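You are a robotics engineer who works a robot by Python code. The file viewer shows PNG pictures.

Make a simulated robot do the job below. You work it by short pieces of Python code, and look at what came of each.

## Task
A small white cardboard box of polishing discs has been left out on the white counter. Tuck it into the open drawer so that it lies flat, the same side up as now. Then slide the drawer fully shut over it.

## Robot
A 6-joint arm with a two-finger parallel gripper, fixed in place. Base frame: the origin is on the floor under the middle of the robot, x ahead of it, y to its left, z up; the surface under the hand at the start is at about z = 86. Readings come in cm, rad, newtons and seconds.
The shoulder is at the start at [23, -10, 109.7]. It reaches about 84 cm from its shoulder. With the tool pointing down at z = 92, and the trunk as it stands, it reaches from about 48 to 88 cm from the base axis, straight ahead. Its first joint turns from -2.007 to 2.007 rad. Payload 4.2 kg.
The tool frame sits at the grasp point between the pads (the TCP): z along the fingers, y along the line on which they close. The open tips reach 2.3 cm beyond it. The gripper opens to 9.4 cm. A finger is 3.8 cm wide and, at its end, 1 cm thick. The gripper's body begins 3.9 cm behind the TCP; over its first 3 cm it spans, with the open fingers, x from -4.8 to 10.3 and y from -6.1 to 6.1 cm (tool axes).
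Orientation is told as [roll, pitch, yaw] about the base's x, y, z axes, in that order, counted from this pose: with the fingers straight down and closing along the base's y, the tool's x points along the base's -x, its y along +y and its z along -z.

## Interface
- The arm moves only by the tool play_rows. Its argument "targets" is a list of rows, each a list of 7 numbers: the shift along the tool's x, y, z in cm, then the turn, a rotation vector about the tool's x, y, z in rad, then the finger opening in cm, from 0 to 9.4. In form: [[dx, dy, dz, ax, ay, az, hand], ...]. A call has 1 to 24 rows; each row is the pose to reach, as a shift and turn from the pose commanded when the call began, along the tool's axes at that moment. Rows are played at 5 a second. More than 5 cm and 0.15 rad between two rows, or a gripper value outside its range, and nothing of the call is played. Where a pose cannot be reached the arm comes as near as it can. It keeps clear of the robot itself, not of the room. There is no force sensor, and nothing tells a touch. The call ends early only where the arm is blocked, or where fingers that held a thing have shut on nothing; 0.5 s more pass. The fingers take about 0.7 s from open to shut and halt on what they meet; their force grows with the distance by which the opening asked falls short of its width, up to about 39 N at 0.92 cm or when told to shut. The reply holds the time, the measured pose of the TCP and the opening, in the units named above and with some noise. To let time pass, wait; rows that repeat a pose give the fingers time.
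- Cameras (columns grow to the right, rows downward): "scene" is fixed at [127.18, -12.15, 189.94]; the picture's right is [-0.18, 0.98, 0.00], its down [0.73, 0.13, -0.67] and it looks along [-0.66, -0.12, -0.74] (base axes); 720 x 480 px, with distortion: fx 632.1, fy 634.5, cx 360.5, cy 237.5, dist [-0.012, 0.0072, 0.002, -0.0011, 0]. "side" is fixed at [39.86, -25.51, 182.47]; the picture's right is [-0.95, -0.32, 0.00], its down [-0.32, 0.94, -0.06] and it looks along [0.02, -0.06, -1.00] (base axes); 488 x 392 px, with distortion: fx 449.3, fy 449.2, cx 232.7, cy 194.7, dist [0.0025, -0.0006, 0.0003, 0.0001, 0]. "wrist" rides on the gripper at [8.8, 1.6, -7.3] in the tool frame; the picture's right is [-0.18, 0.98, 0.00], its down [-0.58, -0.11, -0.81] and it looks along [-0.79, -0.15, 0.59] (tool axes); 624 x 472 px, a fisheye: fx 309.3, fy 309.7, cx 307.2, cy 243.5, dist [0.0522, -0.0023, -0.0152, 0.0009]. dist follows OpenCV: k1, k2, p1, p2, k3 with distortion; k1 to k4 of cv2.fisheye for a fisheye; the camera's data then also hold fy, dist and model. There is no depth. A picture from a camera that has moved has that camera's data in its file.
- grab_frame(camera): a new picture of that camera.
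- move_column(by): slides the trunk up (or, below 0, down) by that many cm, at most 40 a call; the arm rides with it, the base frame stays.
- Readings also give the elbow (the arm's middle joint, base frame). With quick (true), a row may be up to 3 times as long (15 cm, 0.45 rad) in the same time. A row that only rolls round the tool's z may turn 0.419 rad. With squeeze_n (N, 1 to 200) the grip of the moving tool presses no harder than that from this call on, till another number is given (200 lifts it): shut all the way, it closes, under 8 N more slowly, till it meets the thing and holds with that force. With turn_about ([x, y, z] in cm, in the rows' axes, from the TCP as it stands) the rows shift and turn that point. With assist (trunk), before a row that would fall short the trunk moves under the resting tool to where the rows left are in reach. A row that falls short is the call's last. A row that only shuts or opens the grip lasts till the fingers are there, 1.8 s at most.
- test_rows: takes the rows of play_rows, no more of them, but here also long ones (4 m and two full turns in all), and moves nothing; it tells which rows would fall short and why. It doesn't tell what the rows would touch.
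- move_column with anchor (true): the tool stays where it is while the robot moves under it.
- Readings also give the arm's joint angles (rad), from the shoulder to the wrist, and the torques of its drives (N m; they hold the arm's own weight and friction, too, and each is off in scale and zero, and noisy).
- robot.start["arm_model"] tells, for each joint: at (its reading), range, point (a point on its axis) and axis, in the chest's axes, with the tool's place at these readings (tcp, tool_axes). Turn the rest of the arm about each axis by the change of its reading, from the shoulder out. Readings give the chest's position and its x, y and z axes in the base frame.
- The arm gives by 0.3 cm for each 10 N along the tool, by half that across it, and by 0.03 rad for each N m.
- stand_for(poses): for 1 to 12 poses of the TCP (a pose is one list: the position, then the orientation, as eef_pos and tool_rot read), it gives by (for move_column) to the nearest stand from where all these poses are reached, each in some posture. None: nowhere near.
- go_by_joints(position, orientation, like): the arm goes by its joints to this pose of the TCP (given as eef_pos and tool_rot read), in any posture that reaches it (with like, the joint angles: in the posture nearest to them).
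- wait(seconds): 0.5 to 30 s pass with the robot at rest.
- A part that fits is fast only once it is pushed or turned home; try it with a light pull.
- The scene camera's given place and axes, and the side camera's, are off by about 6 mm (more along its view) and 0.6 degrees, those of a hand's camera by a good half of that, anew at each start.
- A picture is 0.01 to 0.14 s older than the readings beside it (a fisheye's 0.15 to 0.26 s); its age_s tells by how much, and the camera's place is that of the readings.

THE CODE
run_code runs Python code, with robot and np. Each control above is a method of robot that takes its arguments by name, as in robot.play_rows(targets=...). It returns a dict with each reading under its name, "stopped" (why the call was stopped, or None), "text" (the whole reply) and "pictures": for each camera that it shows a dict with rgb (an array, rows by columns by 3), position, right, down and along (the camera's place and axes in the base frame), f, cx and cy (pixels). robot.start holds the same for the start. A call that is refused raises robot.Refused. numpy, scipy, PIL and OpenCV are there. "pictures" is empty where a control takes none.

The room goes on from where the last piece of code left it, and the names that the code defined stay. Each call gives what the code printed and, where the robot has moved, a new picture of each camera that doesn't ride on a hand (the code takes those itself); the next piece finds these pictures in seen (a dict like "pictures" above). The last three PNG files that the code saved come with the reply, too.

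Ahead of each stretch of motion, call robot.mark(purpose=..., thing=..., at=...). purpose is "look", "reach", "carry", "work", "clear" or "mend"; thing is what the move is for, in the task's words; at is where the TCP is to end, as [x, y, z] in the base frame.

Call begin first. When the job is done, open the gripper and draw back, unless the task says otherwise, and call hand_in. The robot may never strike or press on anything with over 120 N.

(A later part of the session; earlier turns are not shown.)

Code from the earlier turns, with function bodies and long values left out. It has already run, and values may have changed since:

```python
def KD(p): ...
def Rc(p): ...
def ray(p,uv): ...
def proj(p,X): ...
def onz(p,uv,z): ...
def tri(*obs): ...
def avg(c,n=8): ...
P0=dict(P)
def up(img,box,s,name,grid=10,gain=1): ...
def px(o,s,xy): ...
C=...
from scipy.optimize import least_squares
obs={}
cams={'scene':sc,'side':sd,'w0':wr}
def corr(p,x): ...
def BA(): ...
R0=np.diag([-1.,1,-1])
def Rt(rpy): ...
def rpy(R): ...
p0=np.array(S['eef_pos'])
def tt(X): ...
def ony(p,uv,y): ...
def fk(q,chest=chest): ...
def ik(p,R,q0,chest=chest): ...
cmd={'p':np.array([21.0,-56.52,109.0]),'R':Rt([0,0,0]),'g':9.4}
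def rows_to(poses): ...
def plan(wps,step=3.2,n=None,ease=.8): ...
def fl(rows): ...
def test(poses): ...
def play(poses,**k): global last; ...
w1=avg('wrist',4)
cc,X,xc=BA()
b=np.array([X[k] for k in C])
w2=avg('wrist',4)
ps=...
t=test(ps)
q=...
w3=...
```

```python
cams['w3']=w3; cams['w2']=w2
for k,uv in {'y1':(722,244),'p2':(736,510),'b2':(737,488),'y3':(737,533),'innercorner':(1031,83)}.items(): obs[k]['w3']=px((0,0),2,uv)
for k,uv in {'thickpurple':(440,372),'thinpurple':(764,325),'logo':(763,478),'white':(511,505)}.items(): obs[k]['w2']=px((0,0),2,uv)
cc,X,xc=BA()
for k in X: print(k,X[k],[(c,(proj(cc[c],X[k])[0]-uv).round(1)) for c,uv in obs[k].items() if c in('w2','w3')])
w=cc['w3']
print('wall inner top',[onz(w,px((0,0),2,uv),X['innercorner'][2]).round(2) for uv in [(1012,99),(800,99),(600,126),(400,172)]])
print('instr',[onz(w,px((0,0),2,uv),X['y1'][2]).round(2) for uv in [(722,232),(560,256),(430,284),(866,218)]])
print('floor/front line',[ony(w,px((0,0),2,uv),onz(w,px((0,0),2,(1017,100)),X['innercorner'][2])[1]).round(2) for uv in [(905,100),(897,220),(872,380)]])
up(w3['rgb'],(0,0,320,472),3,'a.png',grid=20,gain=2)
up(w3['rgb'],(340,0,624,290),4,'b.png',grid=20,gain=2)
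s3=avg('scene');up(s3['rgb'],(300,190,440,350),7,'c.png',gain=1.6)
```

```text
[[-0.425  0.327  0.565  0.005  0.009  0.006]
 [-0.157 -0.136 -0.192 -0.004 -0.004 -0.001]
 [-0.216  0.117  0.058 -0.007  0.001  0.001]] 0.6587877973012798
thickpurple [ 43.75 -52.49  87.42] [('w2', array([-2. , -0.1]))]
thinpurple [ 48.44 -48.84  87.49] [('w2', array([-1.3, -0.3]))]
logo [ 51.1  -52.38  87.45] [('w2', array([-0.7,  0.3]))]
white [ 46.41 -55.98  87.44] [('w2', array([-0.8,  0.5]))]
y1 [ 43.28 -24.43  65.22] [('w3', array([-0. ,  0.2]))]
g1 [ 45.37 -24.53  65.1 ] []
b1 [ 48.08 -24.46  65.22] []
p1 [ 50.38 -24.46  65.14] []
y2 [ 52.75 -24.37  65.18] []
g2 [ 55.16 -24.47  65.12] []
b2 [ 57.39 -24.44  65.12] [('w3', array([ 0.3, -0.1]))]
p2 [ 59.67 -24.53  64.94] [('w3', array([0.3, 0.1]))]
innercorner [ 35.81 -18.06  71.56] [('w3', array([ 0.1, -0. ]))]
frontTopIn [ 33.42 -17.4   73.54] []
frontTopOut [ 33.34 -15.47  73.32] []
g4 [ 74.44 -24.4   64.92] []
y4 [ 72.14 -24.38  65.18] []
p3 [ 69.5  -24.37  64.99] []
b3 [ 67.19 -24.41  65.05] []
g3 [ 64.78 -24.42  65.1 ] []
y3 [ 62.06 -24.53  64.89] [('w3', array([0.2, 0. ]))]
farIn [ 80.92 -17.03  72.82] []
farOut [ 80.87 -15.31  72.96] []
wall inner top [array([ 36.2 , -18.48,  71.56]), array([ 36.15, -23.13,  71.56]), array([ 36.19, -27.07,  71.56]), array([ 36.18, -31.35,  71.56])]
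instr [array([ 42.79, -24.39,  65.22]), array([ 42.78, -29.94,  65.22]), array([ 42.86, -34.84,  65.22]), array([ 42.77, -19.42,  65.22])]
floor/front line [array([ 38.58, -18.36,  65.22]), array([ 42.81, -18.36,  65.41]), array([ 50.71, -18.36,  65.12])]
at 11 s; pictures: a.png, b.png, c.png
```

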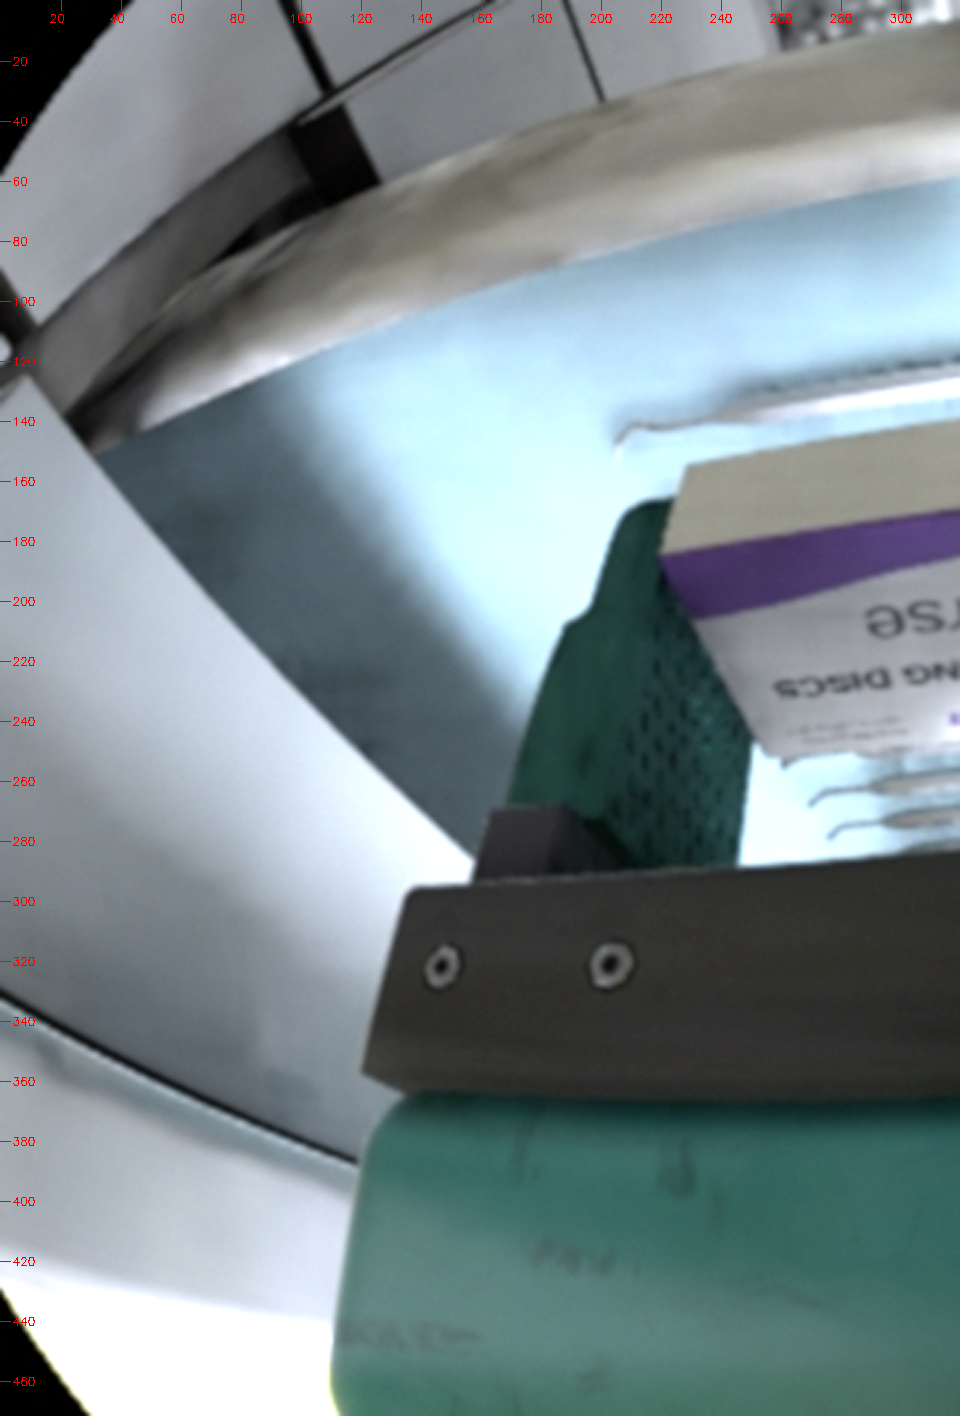

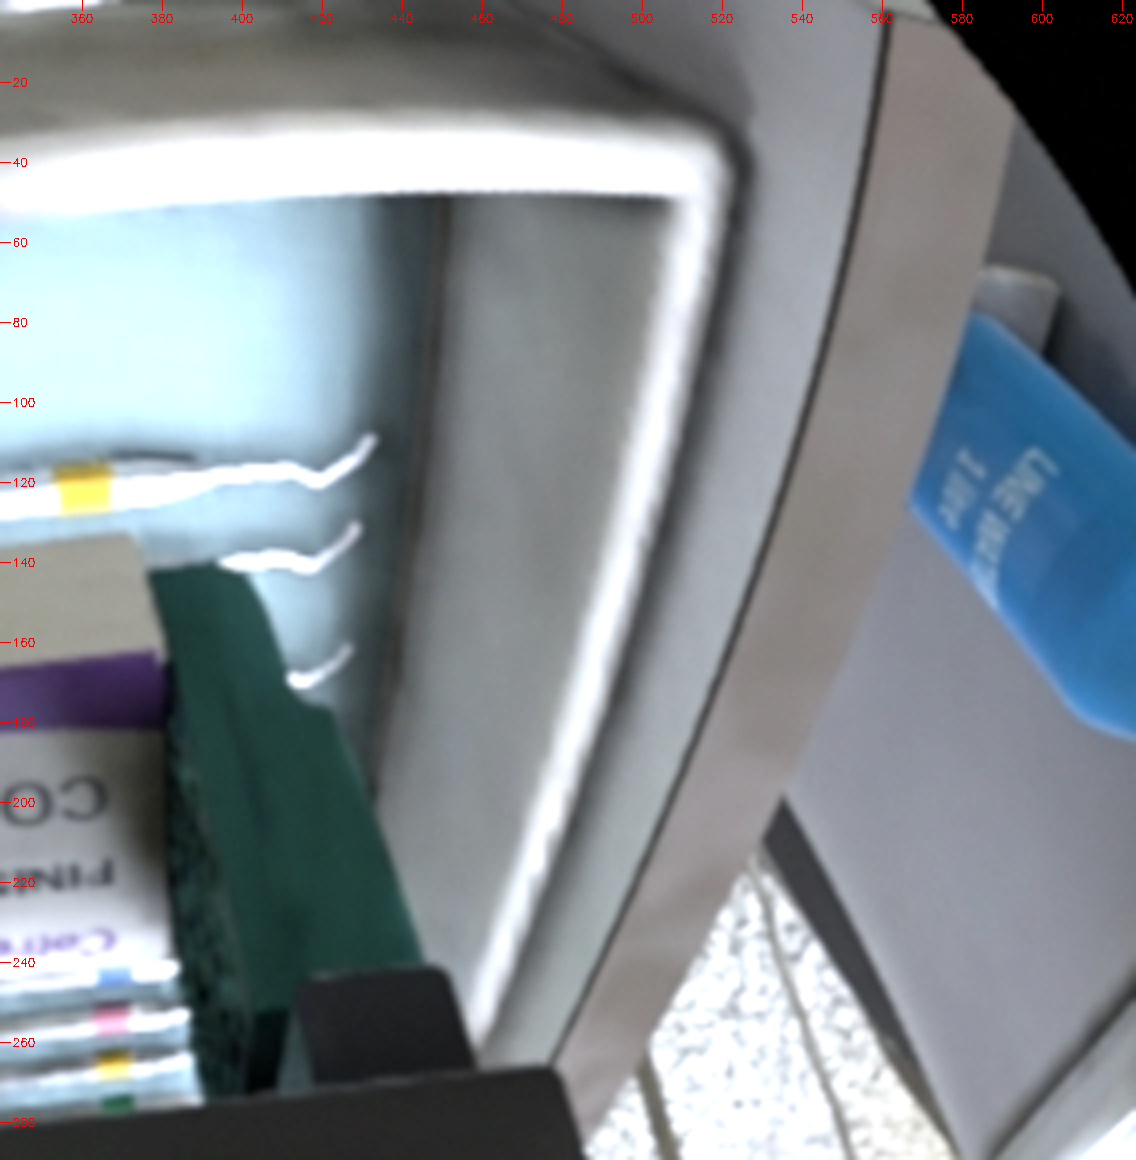

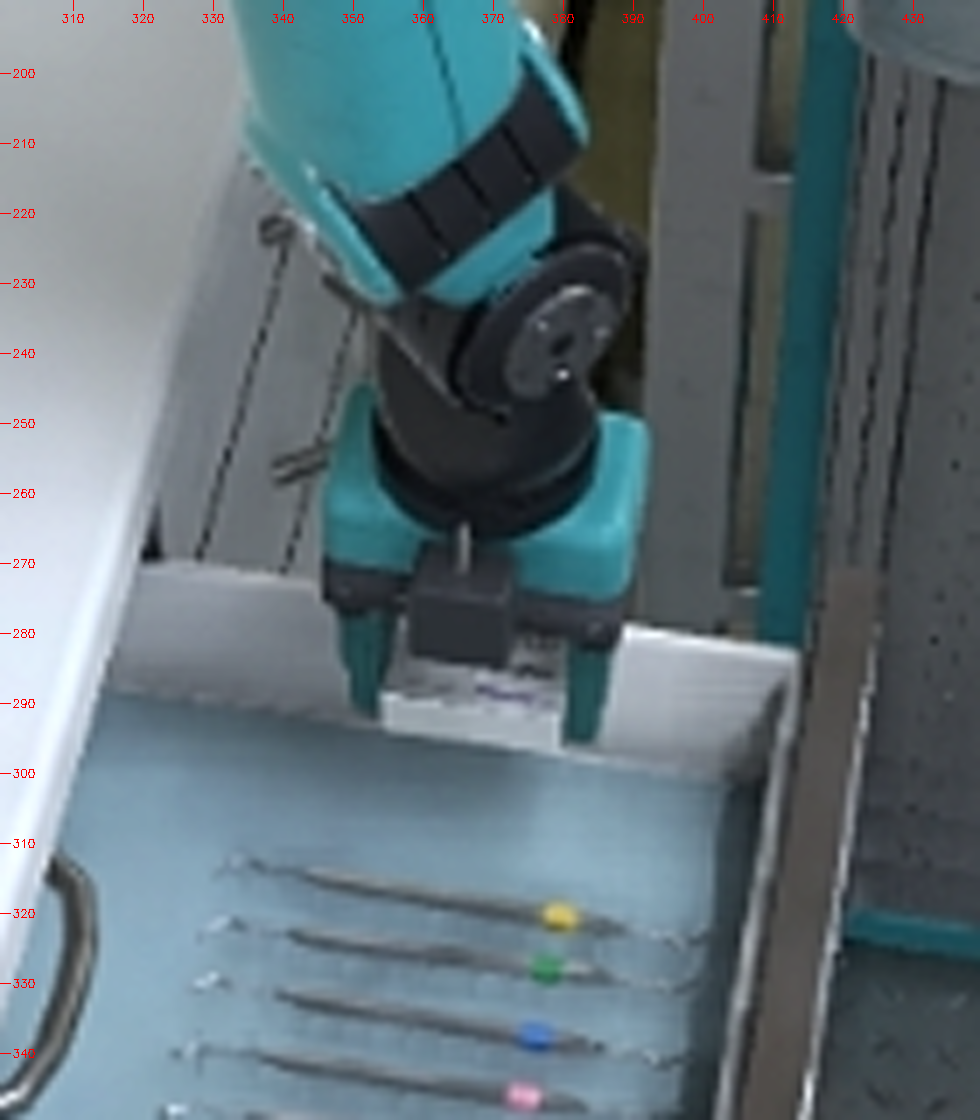

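```python
obs['y1']['w3']=px((340,0),4,(85,490))
def BA():
    keys=list(obs); ws=[c for c in cams if c[0]=='w']; n=18+6*len(ws)
    X0=[tri(*[(cams[c],uv) for c,uv in obs[k].items()])[0] for k in keys]
    def getc(x):
        o={'scene':corr(cams['scene'],x[:6]),'side':corr(cams['side'],x[6:12])}
        for i,c in enumerate(ws): o[c]=corr(cams[c],x[12:18]+x[18+6*i:24+6*i])
        return o
    sig=np.array([.4,.4,.7,.007,.007,.007]*2+[.25,.25,.35,.004,.004,.004]+[.06,.06,.06,.002,.002,.002]*len(ws))
    def f(x):
        cc=getc(x); r=list(x[:n]/sig)
        for i,k in enumerate(keys):
            for c,uv in obs[k].items(): r+=list((proj(cc[c],x[n+3*i:n+3+3*i])[0]-uv)/(3 if (k,c)==('innercorner','w3') else .5))
        return np.array(r)
    s=least_squares(f,np.r_[np.zeros(n),np.ravel(X0)],x_scale='jac')
    print(s.x[:n].reshape(-1,6).round(3),np.sqrt(np.mean(s.fun[n:]**2))*.5)
    return getc(s.x),{k:s.x[n+3*i:n+3+3*i].round(2) for i,k in enumerate(keys)},s.x[:18]
cc,X,xc=BA()
for k in X: print(k,X[k],[(c,(proj(cc[c],X[k])[0]-uv).round(1).tolist()) for c,uv in obs[k].items()])
w=cc['w3']
print('wall inner top',[onz(w,px((0,0),2,uv),X['innercorner'][2]).round(2) for uv in [(1012,99),(800,99),(600,126),(400,172)]])
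print('instr',[onz(w,px((0,0),2,uv),X['y1'][2]).round(2) for uv in [(722,232),(560,256),(430,284),(866,218)]])
print('held',tri((cc['scene'],px((300,190),7,(383,692))),(w,obs['white']['w2'])),tri((cc['scene'],px((300,190),7,(563,708))),(w,obs['logo']['w2'])))
for z in (64.5,65):print('floor line',onz(cc['scene'],px((290,240),7,(185,340)),z),onz(cc['scene'],px((290,240),7,(760,420)),z))
```

```text
[[-0.302  0.215  0.197  0.006  0.009  0.004]
 [-0.116 -0.036 -0.479 -0.003 -0.003 -0.002]
 [-0.126 -0.023 -0.109 -0.002 -0.001  0.003]
 [-0.021 -0.034  0.009 -0.001  0.001  0.001]
 [ 0.09  -0.006  0.041 -0.    -0.002 -0.001]
 [ 0.024  0.012  0.015  0.    -0.001  0.   ]
 [-0.099  0.027 -0.068  0.001  0.001  0.001]] 0.20121868796502307
thickpurple [ 43.72 -52.36  87.45] [('scene', [0.2, 0.4]), ('side', [-0.5, 0.0]), ('w0', [0.0, 0.1]), ('w1', [0.3, 0.2]), ('w2', [-0.3, -0.1])]
thinpurple [ 48.47 -48.72  87.43] [('scene', [0.3, -0.0]), ('side', [-0.4, -0.4]), ('w0', [0.1, 0.5]), ('w1', [-0.1, 0.2]), ('w2', [-0.1, -0.3])]
logo [ 51.12 -52.26  87.48] [('scene', [-0.3, 0.0]), ('side', [0.5, -0.0]), ('w0', [0.0, -0.5]), ('w1', [0.1, -0.0]), ('w2', [0.0, 0.3])]
white [ 46.38 -55.85  87.51] [('scene', [-0.1, -0.1]), ('side', [0.1, 0.3]), ('w0', [-0.2, -0.4]), ('w1', [0.0, -0.4]), ('w2', [0.0, 0.2])]
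y1 [ 43.34 -24.23  65.11] [('scene', [0.2, 0.0]), ('side', [0.1, -0.0]), ('w0', [-0.1, -0.3]), ('w3', [-0.0, 0.1])]
g1 [ 45.42 -24.34  64.95] [('scene', [0.1, -0.1]), ('side', [-0.1, -0.1]), ('w0', [-0.1, -0.0])]
b1 [ 48.13 -24.28  65.09] [('scene', [0.1, -0.0]), ('side', [0.0, -0.2]), ('w0', [-0.0, -0.0])]
p1 [ 50.44 -24.27  65.02] [('scene', [0.0, 0.1]), ('side', [0.1, 0.0]), ('w0', [-0.0, 0.0])]
y2 [ 52.82 -24.18  65.07] [('scene', [0.2, 0.1]), ('side', [0.1, -0.3]), ('w0', [0.1, -0.0])]
g2 [ 55.24 -24.28  65.02] [('scene', [0.1, -0.0]), ('side', [-0.0, -0.2]), ('w0', [-0.1, -0.0])]
b2 [ 57.5  -24.23  65.1 ] [('scene', [-0.2, -0.2]), ('side', [-0.1, -0.2]), ('w0', [0.1, 0.4]), ('w3', [0.1, -0.2])]
p2 [ 59.78 -24.32  64.94] [('scene', [0.0, 0.1]), ('side', [0.3, -0.1]), ('w0', [-0.0, 0.1]), ('w3', [0.0, -0.0])]
innercorner [ 35.81 -17.81  71.39] [('scene', [-0.4, 0.1]), ('side', [-0.1, 0.1]), ('w0', [0.3, -0.3]), ('w3', [-0.3, 1.5])]
frontTopIn [ 33.39 -17.18  73.35] [('scene', [-0.1, -0.4]), ('side', [0.0, 0.9]), ('w0', [-0.7, 0.3])]
frontTopOut [ 33.31 -15.23  73.1 ] [('scene', [-0.0, 0.1]), ('side', [-0.1, -0.1]), ('w0', [0.1, -0.1])]
g4 [ 74.58 -24.23  64.87] [('scene', [0.1, 0.0]), ('side', [0.0, -0.2])]
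y4 [ 72.27 -24.21  65.13] [('scene', [0.1, 0.0]), ('side', [0.0, -0.1])]
p3 [ 69.62 -24.19  64.93] [('scene', [0.1, 0.0]), ('side', [0.0, -0.1])]
b3 [ 67.31 -24.24  64.99] [('scene', [-0.1, 0.0]), ('side', [-0.0, 0.1])]
g3 [ 64.89 -24.24  65.03] [('scene', [-0.1, 0.0]), ('side', [-0.0, 0.2])]
y3 [ 62.19 -24.3   64.92] [('scene', [-0.1, 0.1]), ('side', [0.1, 0.1]), ('w3', [0.1, -0.0])]
farIn [ 81.08 -16.86  72.8 ] [('scene', [-0.2, -0.0]), ('side', [-0.0, 0.2])]
farOut [ 81.04 -15.12  72.94] [('scene', [-0.1, 0.0]), ('side', [-0.0, 0.1])]
wall inner top [array([ 36.14, -18.22,  71.39]), array([ 36.1 , -22.94,  71.39]), array([ 36.15, -26.94,  71.39]), array([ 36.16, -31.28,  71.39])]
instr [array([ 42.81, -24.21,  65.11]), array([ 42.83, -29.81,  65.11]), array([ 42.92, -34.75,  65.11]), array([ 42.77, -19.2 ,  65.11])]
held (array([ 42.87, -30.35,  75.46]), [array([0., 0.]), array([ 0., -0.])]) (array([ 42.59, -24.52,  75.66]), [array([-0.,  0.]), array([ 0.2, -0. ])])
floor line [ 36.42325933 -41.39262957  64.5       ] [ 36.12095294 -20.90607975  64.5       ]
floor line [ 36.78617452 -41.27696821  65.        ] [ 36.48507591 -20.87226615  65.        ]
at 11 s; pictures: none, as the robot has not moved
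```

```python
ps=plan([([39.6,-26.6,73.2],[0,0,0],0),([39.5,-26.4,67.45],[0,0,0],0)],n=9,ease=1)
robot.mark(purpose='carry',thing='box of polishing discs',at=[39.45,-26.4,67.4])
play(ps)
w4=avg('wrist',4); up(w4['rgb'],(0,0,624,472),2,'a.png',grid=40,gain=1.5)
s4=avg('scene');up(s4['rgb'],(300,210,440,350),7,'c.png',gain=1.6)
```

```text
time_s: 12.7
eef_pos: [39.41, -26.46, 67.72]
tool_rot: [-0.002, 0.0, 0.002]
gripper_width: 5.89
joint angles: [0.784, 1.333, 0.0, 2.307, 0.002, -0.501, -0.784]
joint torques: [-0.51, -13.87, -0.14, 2.24, -0.04, 0.09, 0.04]
elbow: [47.65, -34.58, 114.28]
joints allow a turn about the tool's z of: [3.665, -2.094]
trunk travel left (down, up): [-69.2, 29.8]
chest position: [23.03, 0.06, 109.77]
chest axes: [[1.0, 0.0, 0.0001], [0.0, 1.0, 0.0001], [-0.0001, -0.0001, 1.0]] 
stopped None cmd [ 39.5  -26.4   67.45] [0. 0. 0.]
at 13 s; pictures: scene, side, a.png, c.png
```

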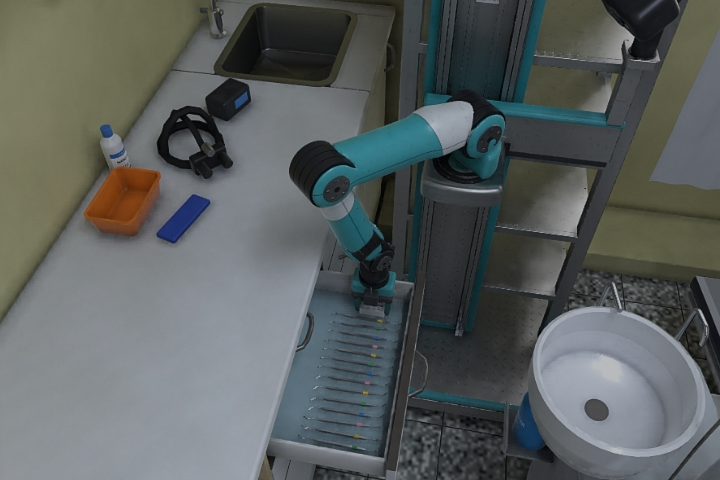

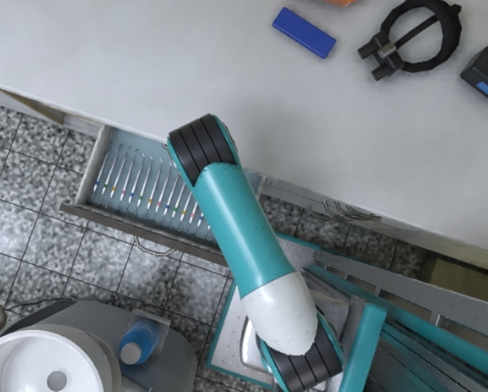

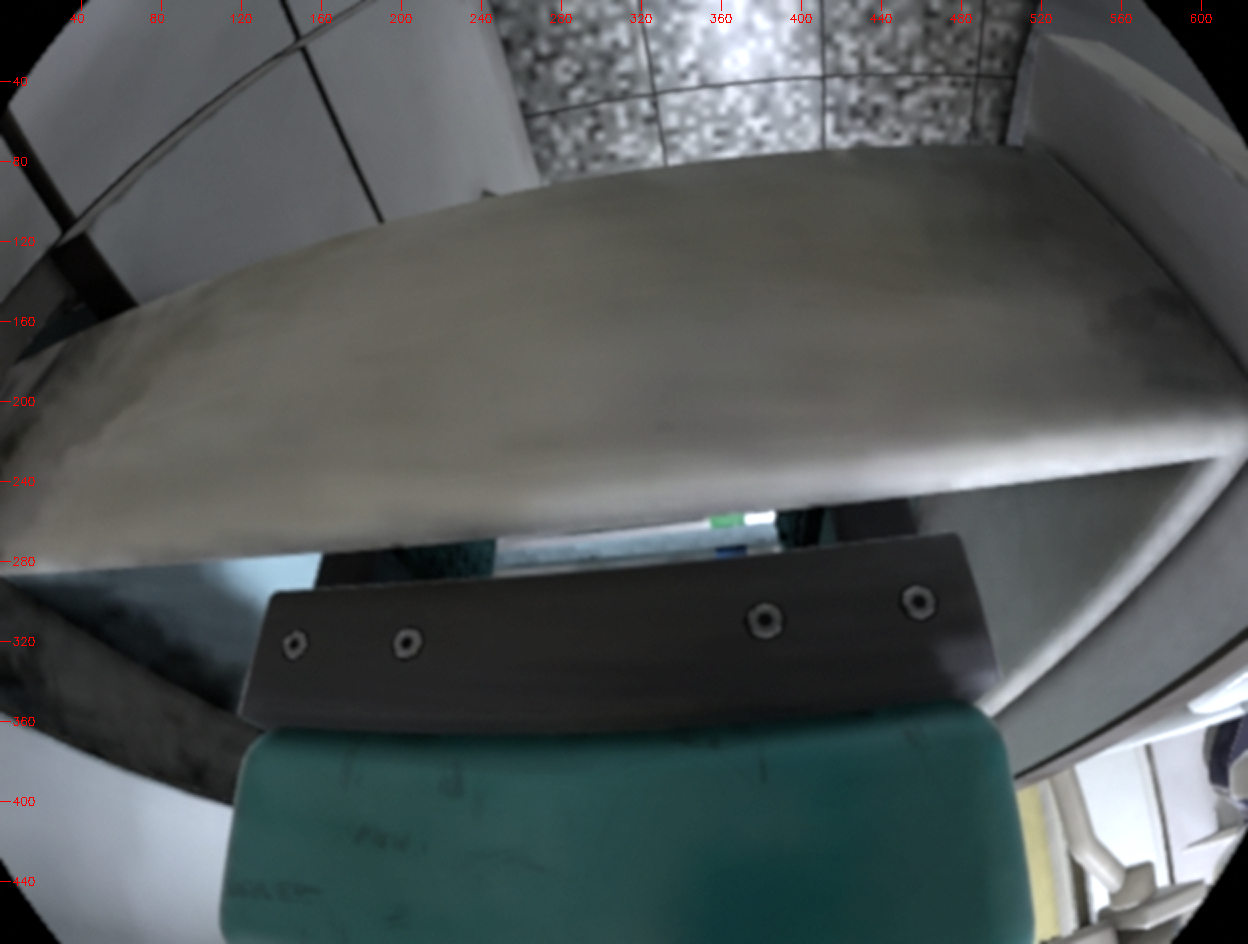

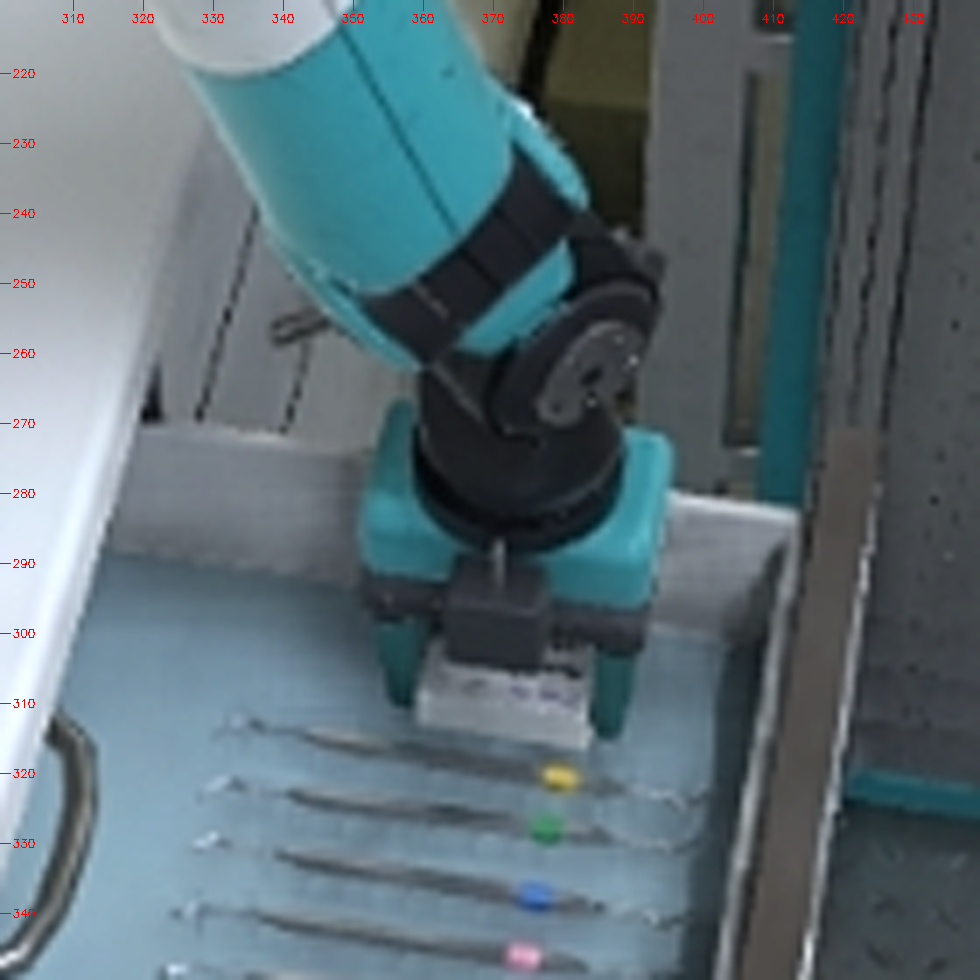

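```python
w3c=cc['w3']; w4c=corr(w4,xc[12:18])
def line_yz(*ob):
    A=[];b=[]
    for p,uv in ob:
        d=ray(p,uv);n=np.array([d[2],-d[1]]);n/=np.linalg.norm(n);A.append(n);b.append(n@p['position'][1:])
    A=np.array(A);s=np.linalg.lstsq(A,b,rcond=None)[0];return s.round(2),(A@s-b).round(2)
print('upper front bottom edge',line_yz((w3c,px((0,0),3,(100,453))),(w3c,px((0,0),3,(475,860))),(w4c,px((0,0),2,(3,715))),(w4c,px((0,0),2,(233,805)))))
print('lower front top edge',line_yz((w3c,px((0,0),3,(345,108))),(w3c,px((0,0),3,(382,184))),(w4c,px((0,0),2,(84,231))),(w4c,px((0,0),2,(137,305)))))
print('open front top outer',line_yz((w3c,px((340,0),4,(1013,125))),(w3c,px((340,0),4,(783,795))),(cc['scene'],obs['frontTopOut']['scene']),(cc['scene'],obs['farOut']['scene'])))
print('open front top inner',line_yz((w3c,px((340,0),4,(887,30))),(w3c,px((340,0),4,(555,1065))),(w4c,px((0,0),2,(1020,777))),(w4c,px((0,0),2,(1245,633)))))
for z in (68,68.5): print([onz(cc['side'],px((40,100),6,uv),z).round(1) for uv in [(570,815),(590,870),(668,917),(760,928),(800,895)]])
up(w4['rgb'],(0,0,200,472),3,'a.png',grid=20,gain=2.5)
```

```text
upper front bottom edge (array([-40.02,  73.63]), array([ 0.05, -0.06, -0.04,  0.05]))
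lower front top edge (array([-40.06,  62.18]), array([ 0.01, -0.01,  0.01, -0.01]))
open front top outer (array([-15.16,  73.17]), array([ 0.  , -0.  , -0.06,  0.06]))
open front top inner (array([-16.89,  73.  ]), array([-0.02,  0.02,  0.04, -0.04]))
[array([ 62.4, -14.6,  68. ]), array([ 60.8, -12.7,  68. ]), array([ 57. , -11.9,  68. ]), array([ 53.2, -12.7,  68. ]), array([ 52. , -14.6,  68. ])]
[array([ 62.3, -14.7,  68.5]), array([ 60.7, -12.8,  68.5]), array([ 56.9, -12. ,  68.5]), array([ 53.1, -12.8,  68.5]), array([ 52. , -14.6,  68.5])]
at 13 s; pictures: a.png
```

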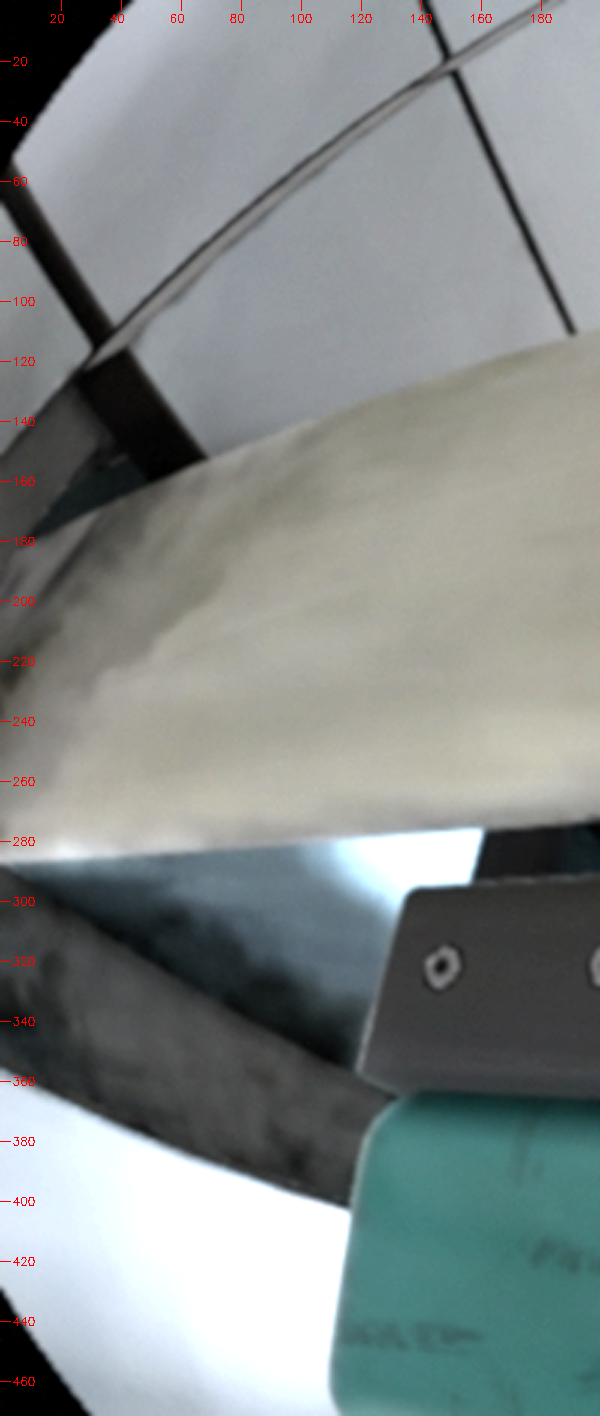

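```python
def tcp_for(tip,roll): return np.array(tip,float)-2.3*Rt([roll,0,0])[:,2]
cmd['g']=7.6
pre=tcp_for([47,-12.6,69.5],-.6)
ps=[(cmd['p'].copy(),cmd['R'],7.6)]+plan([([39.7,-26.4,72.2],[0,0,0],7.6),([42.6,-24,77.3],[-.08,0,0],5.5),([46.2,-16.5,78.6],[-.3,0,0],1.5),([47,-11.2,76.2],[-.52,0,0],0),(pre,[-.6,0,0],0)],step=3.2)
t=test(ps)
q=np.array(last['joint angles'])
for p,R,g in ps:
    q,c=ik(p,R,q); print(p.round(1),round(g,1),q.round(2),[(p+R@np.array([0,s*(g/2+1),2.3]))[1:].round(1) for s in (-1,1)])
```

```text
15 every row is in reach
[ 39.5 -26.4  67.4] 7.6 [ 0.79  1.34  0.    2.3   0.   -0.5  -0.79] [array([-31.2,  65.2]), array([-21.6,  65.2])]
[ 39.5 -26.4  68.3] 7.6 [ 0.79  1.32  0.    2.32  0.   -0.49 -0.79] [array([-31.2,  66. ]), array([-21.6,  66. ])]
[ 39.6 -26.4  69.8] 7.6 [ 0.78  1.27 -0.    2.36  0.   -0.48 -0.78] [array([-31.2,  67.5]), array([-21.6,  67.5])]
[ 39.7 -26.4  71.7] 7.6 [ 0.78  1.21  0.    2.4   0.   -0.46 -0.78] [array([-31.2,  69.4]), array([-21.6,  69.4])]
[ 40.2 -26.1  74. ] 7.3 [ 0.75  1.13 -0.    2.45  0.01 -0.44 -0.74] [array([-30.8,  71.8]), array([-21.5,  71.7])]
[ 41.7 -24.9  76.5] 6.2 [ 0.63  1.05 -0.    2.5   0.05 -0.43 -0.61] [array([-29.1,  74.4]), array([-20.9,  74. ])]
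[ 43.2 -23.2  77.6] 4.9 [ 0.48  1.01 -0.    2.52  0.1  -0.44 -0.44] [array([-26.9,  75.7]), array([-20.,  75.])]
[ 44.7 -20.4  78.3] 3.3 [ 0.26  1.    0.    2.54  0.19 -0.44 -0.18] [array([-23.5,  76.5]), array([-18.2,  75.5])]
[ 46.  -17.4  78.6] 1.8 [ 0.02  1.01 -0.    2.53  0.29 -0.39  0.09] [array([-19.8,  76.9]), array([-16.1,  75.8])]
[ 46.6 -14.5  78.3] 0.9 [-0.19  1.04 -0.    2.5   0.38 -0.31  0.33] [array([-16.7,  76.7]), array([-14. ,  75.6])]
[ 46.9 -11.9  77.2] 0.2 [-0.38  1.1   0.    2.44  0.44 -0.2   0.51] [array([-13.9,  75.6]), array([-12. ,  74.6])]
[ 47.  -11.2  75.9] 0.0 [-0.45  1.16 -0.    2.39  0.48 -0.14  0.58] [array([-13.2,  74.4]), array([-11.5,  73.4])]
[ 47.  -11.2  74.1] 0.0 [-0.48  1.23 -0.    2.33  0.5  -0.12  0.62] [array([-13.3,  72.7]), array([-11.6,  71.6])]
[ 47.  -11.3  72.4] 0.0 [-0.49  1.29 -0.    2.29  0.52 -0.12  0.64] [array([-13.4,  71. ]), array([-11.7,  69.9])]
[ 47.  -11.3  71.4] 0.0 [-0.5   1.33 -0.    2.26  0.52 -0.11  0.65] [array([-13.4,  70.1]), array([-11.8,  68.9])]
at 13 s; pictures: scene, side
```

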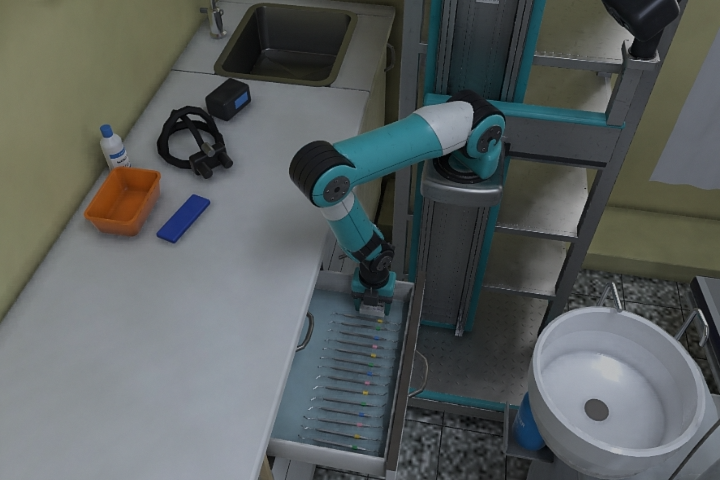

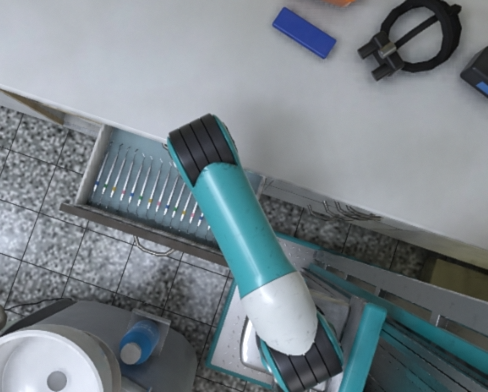

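```python
ps=[(p,R,0 if g<1.2 else g) for p,R,g in ps]
robot.mark(purpose='clear',thing='box of polishing discs',at=[39.45,-26.4,67.45])
play(ps[:1])
if last['gripper_width']>7.2:
    robot.mark(purpose='reach',thing='drawer',at=[float(v) for v in pre.round(1)])
    play(ps[1:])
w5=avg('wrist',4); up(w5['rgb'],(0,0,624,472),2,'a.png',grid=40,gain=1.3)
s5=avg('scene');up(s5['rgb'],(300,240,480,400),6,'b.png',gain=1.6)
d5=avg('side');up(d5['rgb'],(150,135,290,285),7,'c.png',gain=1.2)
```

```text
time_s: 13.3
eef_pos: [39.48, -26.4, 67.53]
tool_rot: [-0.003, -0.001, 0.003]
gripper_width: 7.61
joint angles: [0.784, 1.339, 0.0, 2.302, 0.002, -0.504, -0.785]
joint torques: [-0.06, -16.08, 0.29, 2.74, 0.1, 0.08, -0.02]
elbow: [47.38, -34.87, 113.79]
joints allow a turn about the tool's z of: [3.665, -2.094]
trunk travel left (down, up): [-69.2, 29.8]
chest position: [23.05, 0.06, 109.74]
chest axes: [[1.0, 0.0, -0.0001], [0.0, 1.0, 0.0001], [0.0001, -0.0001, 1.0]] 
stopped None cmd [ 39.5  -26.4   67.45] [0. 0. 0.]
time_s: 16.8
eef_pos: [46.96, -11.3, 73.11]
tool_rot: [-0.68, 0.002, 0.001]
gripper_width: 5.87
joint angles: [-0.55, 1.295, 0.0, 2.278, 0.567, -0.028, 0.684]
joint torques: [-0.34, -16.88, -0.35, 2.8, 1.07, 0.57, -0.03]
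elbow: [52.78, 7.91, 115.29]
joints allow a turn about the tool's z of: [2.269, -3.665]
trunk travel left (down, up): [-69.3, 29.7]
chest position: [23.06, -0.08, 109.44]
chest axes: [[1.0, -0.0002, -0.0002], [0.0002, 1.0, 0.0], [0.0002, 0.0, 1.0]]
stopped in row 14: the arm was blocked; the commanded pose is now the measured one 
stopped stopped in row 14: the arm was blocked; the commanded pose is now the measured one cmd [ 47.  -11.3  71.4] [-0.6  0.   0. ]
at 17 s; pictures: scene, side, a.png, b.png, c.png
```

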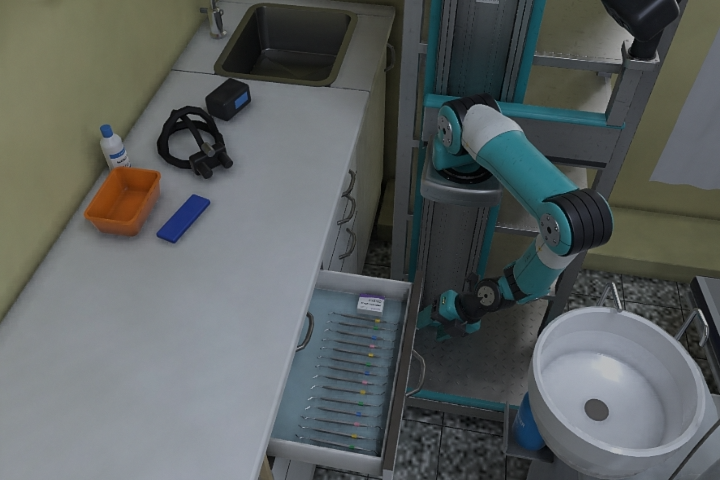

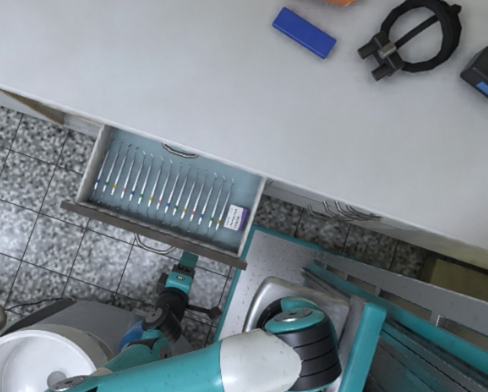

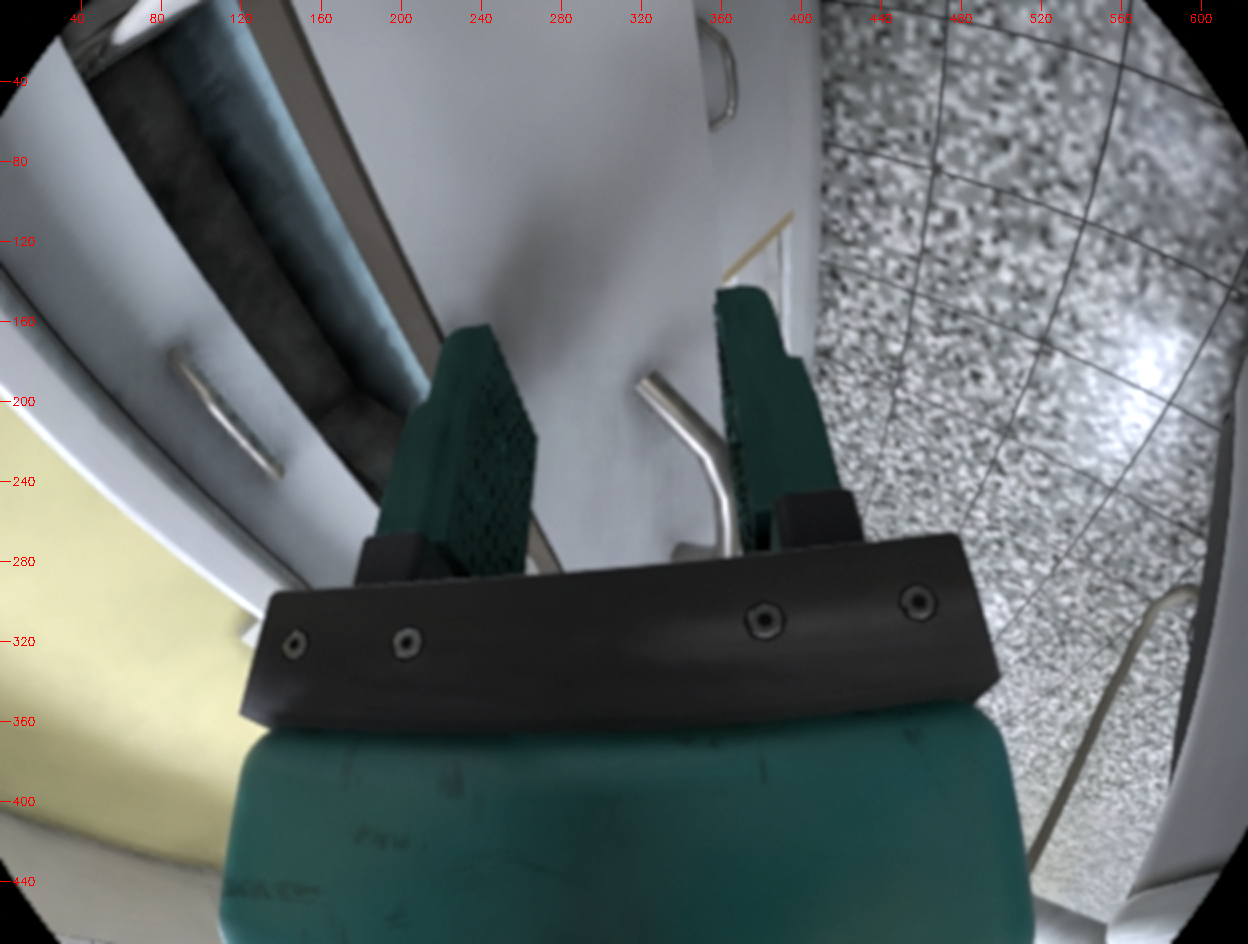

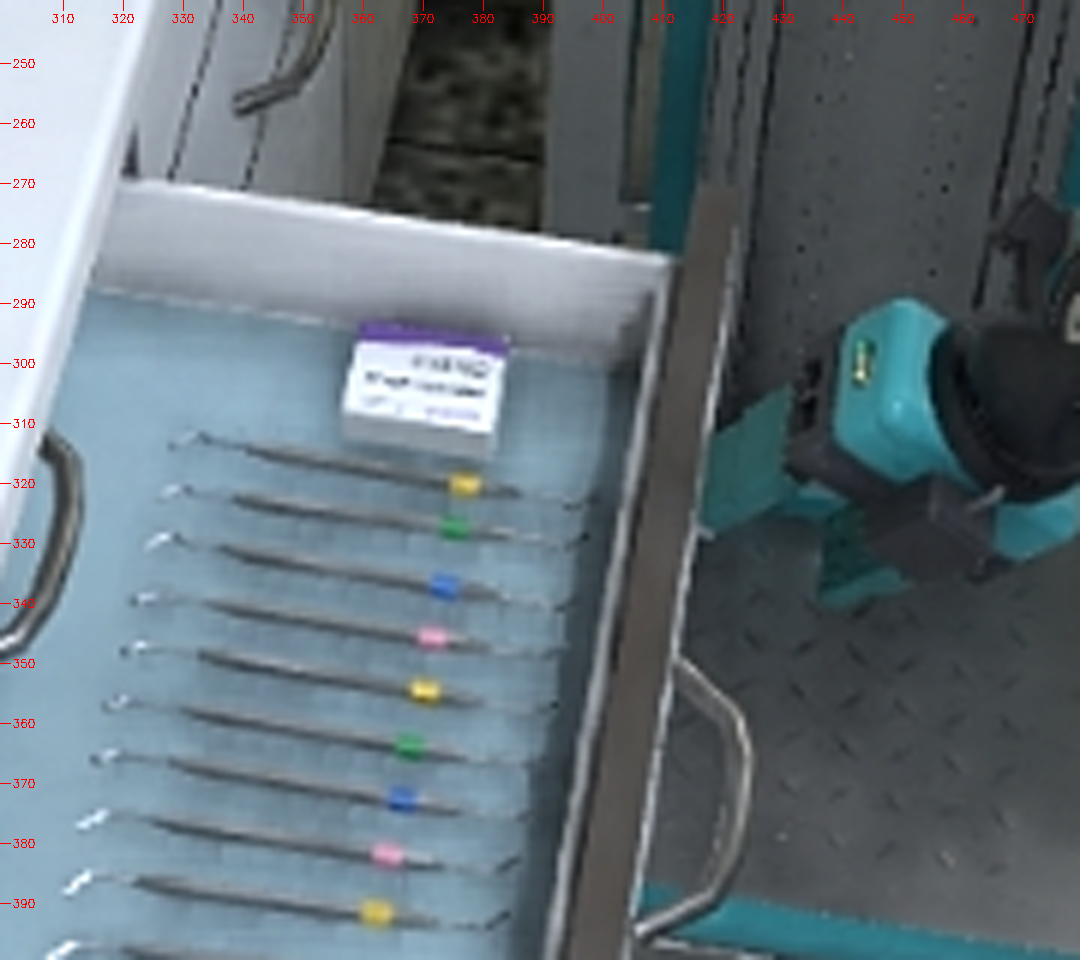

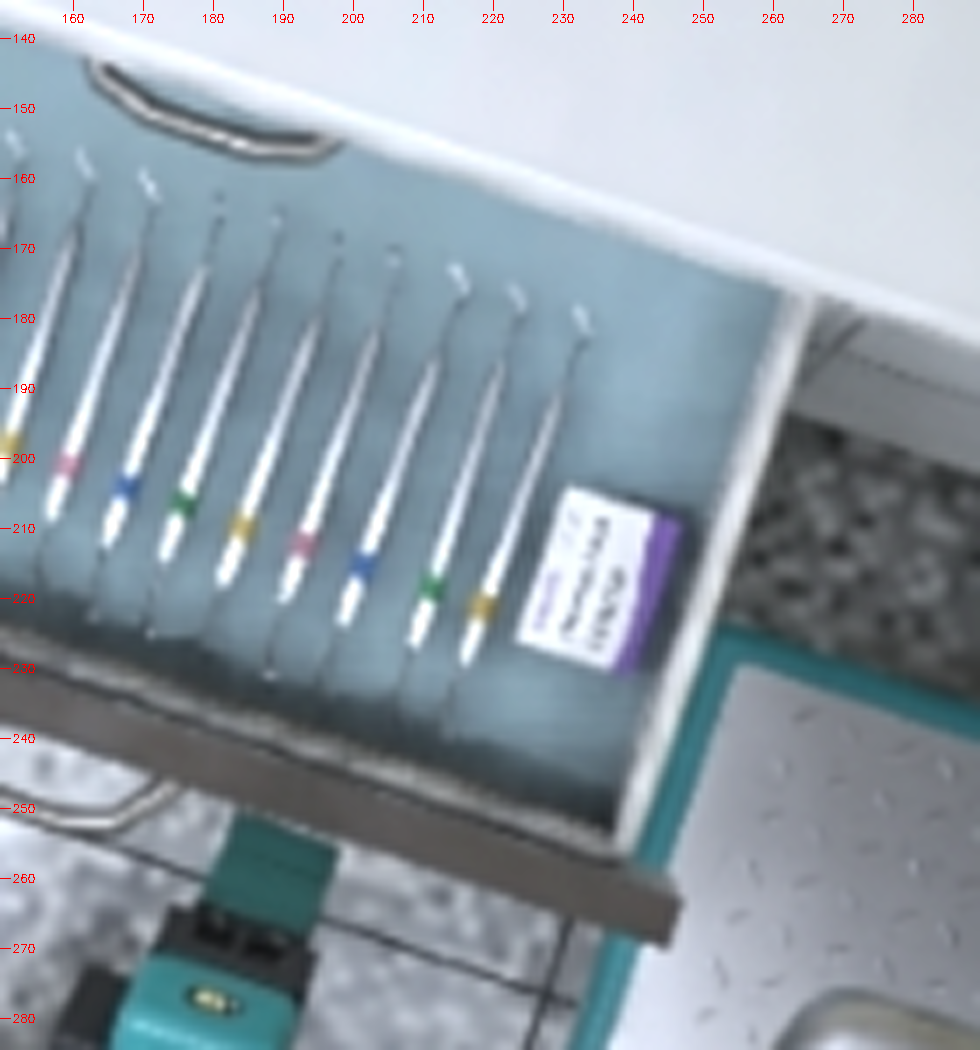

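```python
rs=[robot.grab_frame(camera='wrist') for i in range(5)]
print(rs[-1]['text']); print(rs[-1].keys())
for r in rs: print(r.get('eef_pos'),r.get('tool_rot'),r.get('gripper_width'),r['pictures']['wrist']['position'])
up(rs[-1]['pictures']['wrist']['rgb'],(0,0,624,472),2,'a.png',grid=40,gain=1.3)
```

```text
taken
dict_keys(['stopped', 'text', 'taken', 'pictures'])
None None None [38.22 -5.49 77.7 ]
None None None [38.22 -5.49 77.7 ]
None None None [38.22 -5.49 77.7 ]
None None None [38.22 -5.49 77.7 ]
None None None [38.22 -5.49 77.7 ]
at 17 s; pictures: a.png
```

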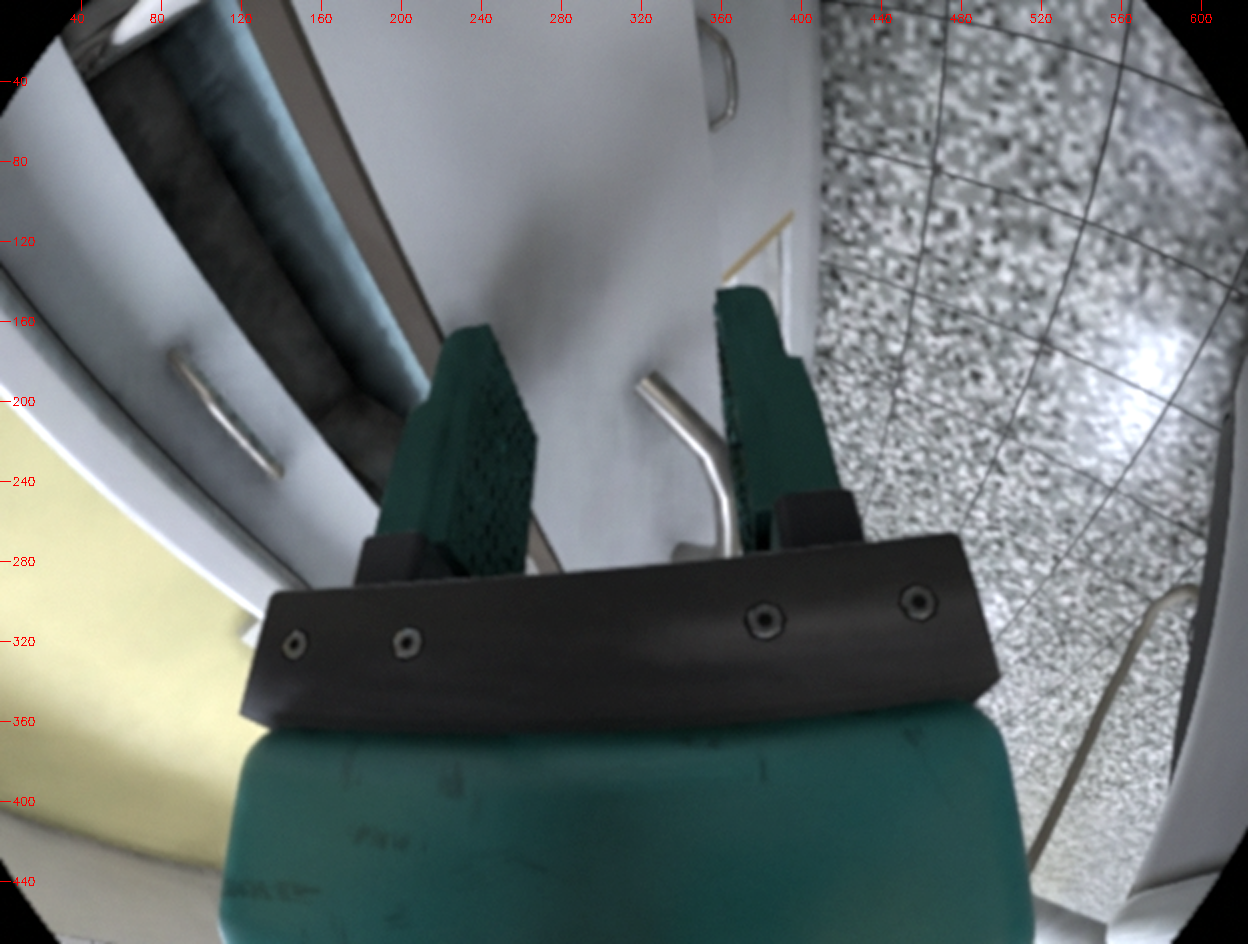

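```python
Tc_R=R0.T@Rc(P0['wrist']).T; Tc_p=R0.T@(P0['wrist']['position']-p0)
pw=rs[-1]['pictures']['wrist']; Rn=Rc(pw).T@Tc_R.T; print(pw['position']-Rn@Tc_p,rpy(Rn))
robot.mark(purpose='mend',thing='drawer',at=[47,-11.3,73.1])
last=r=robot.play_rows(targets=[[0,0,0,0,0,0,0]],squeeze_n=200); print(r['text'])
cmd['p']=np.array(r['eef_pos']);cmd['R']=Rt(r['tool_rot']);cmd['g']=0
w6=avg('wrist',4); up(w6['rgb'],(0,0,624,472),2,'a.png',grid=40,gain=1.3)
```

```text
[ 46.86013304 -11.36161249  73.06444474] [-0.67843121 -0.00249584  0.00161813]
time_s: 17.6
eef_pos: [46.83, -11.3, 73.31]
tool_rot: [-0.678, 0.002, -0.001]
gripper_width: 0.0
joint angles: [-0.546, 1.293, 0.0, 2.281, 0.565, -0.031, 0.681]
joint torques: [0.21, -16.25, 0.34, 2.73, 1.16, 0.49, -0.1]
elbow: [52.57, 8.13, 115.75]
joints allow a turn about the tool's z of: [2.269, -3.665]
trunk travel left (down, up): [-69.3, 29.7]
chest position: [23.02, -0.06, 109.64]
chest axes: [[1.0, 0.0, -0.0001], [0.0, 1.0, 0.0], [0.0001, 0.0, 1.0]]
at 18 s; pictures: scene, side, a.png
```

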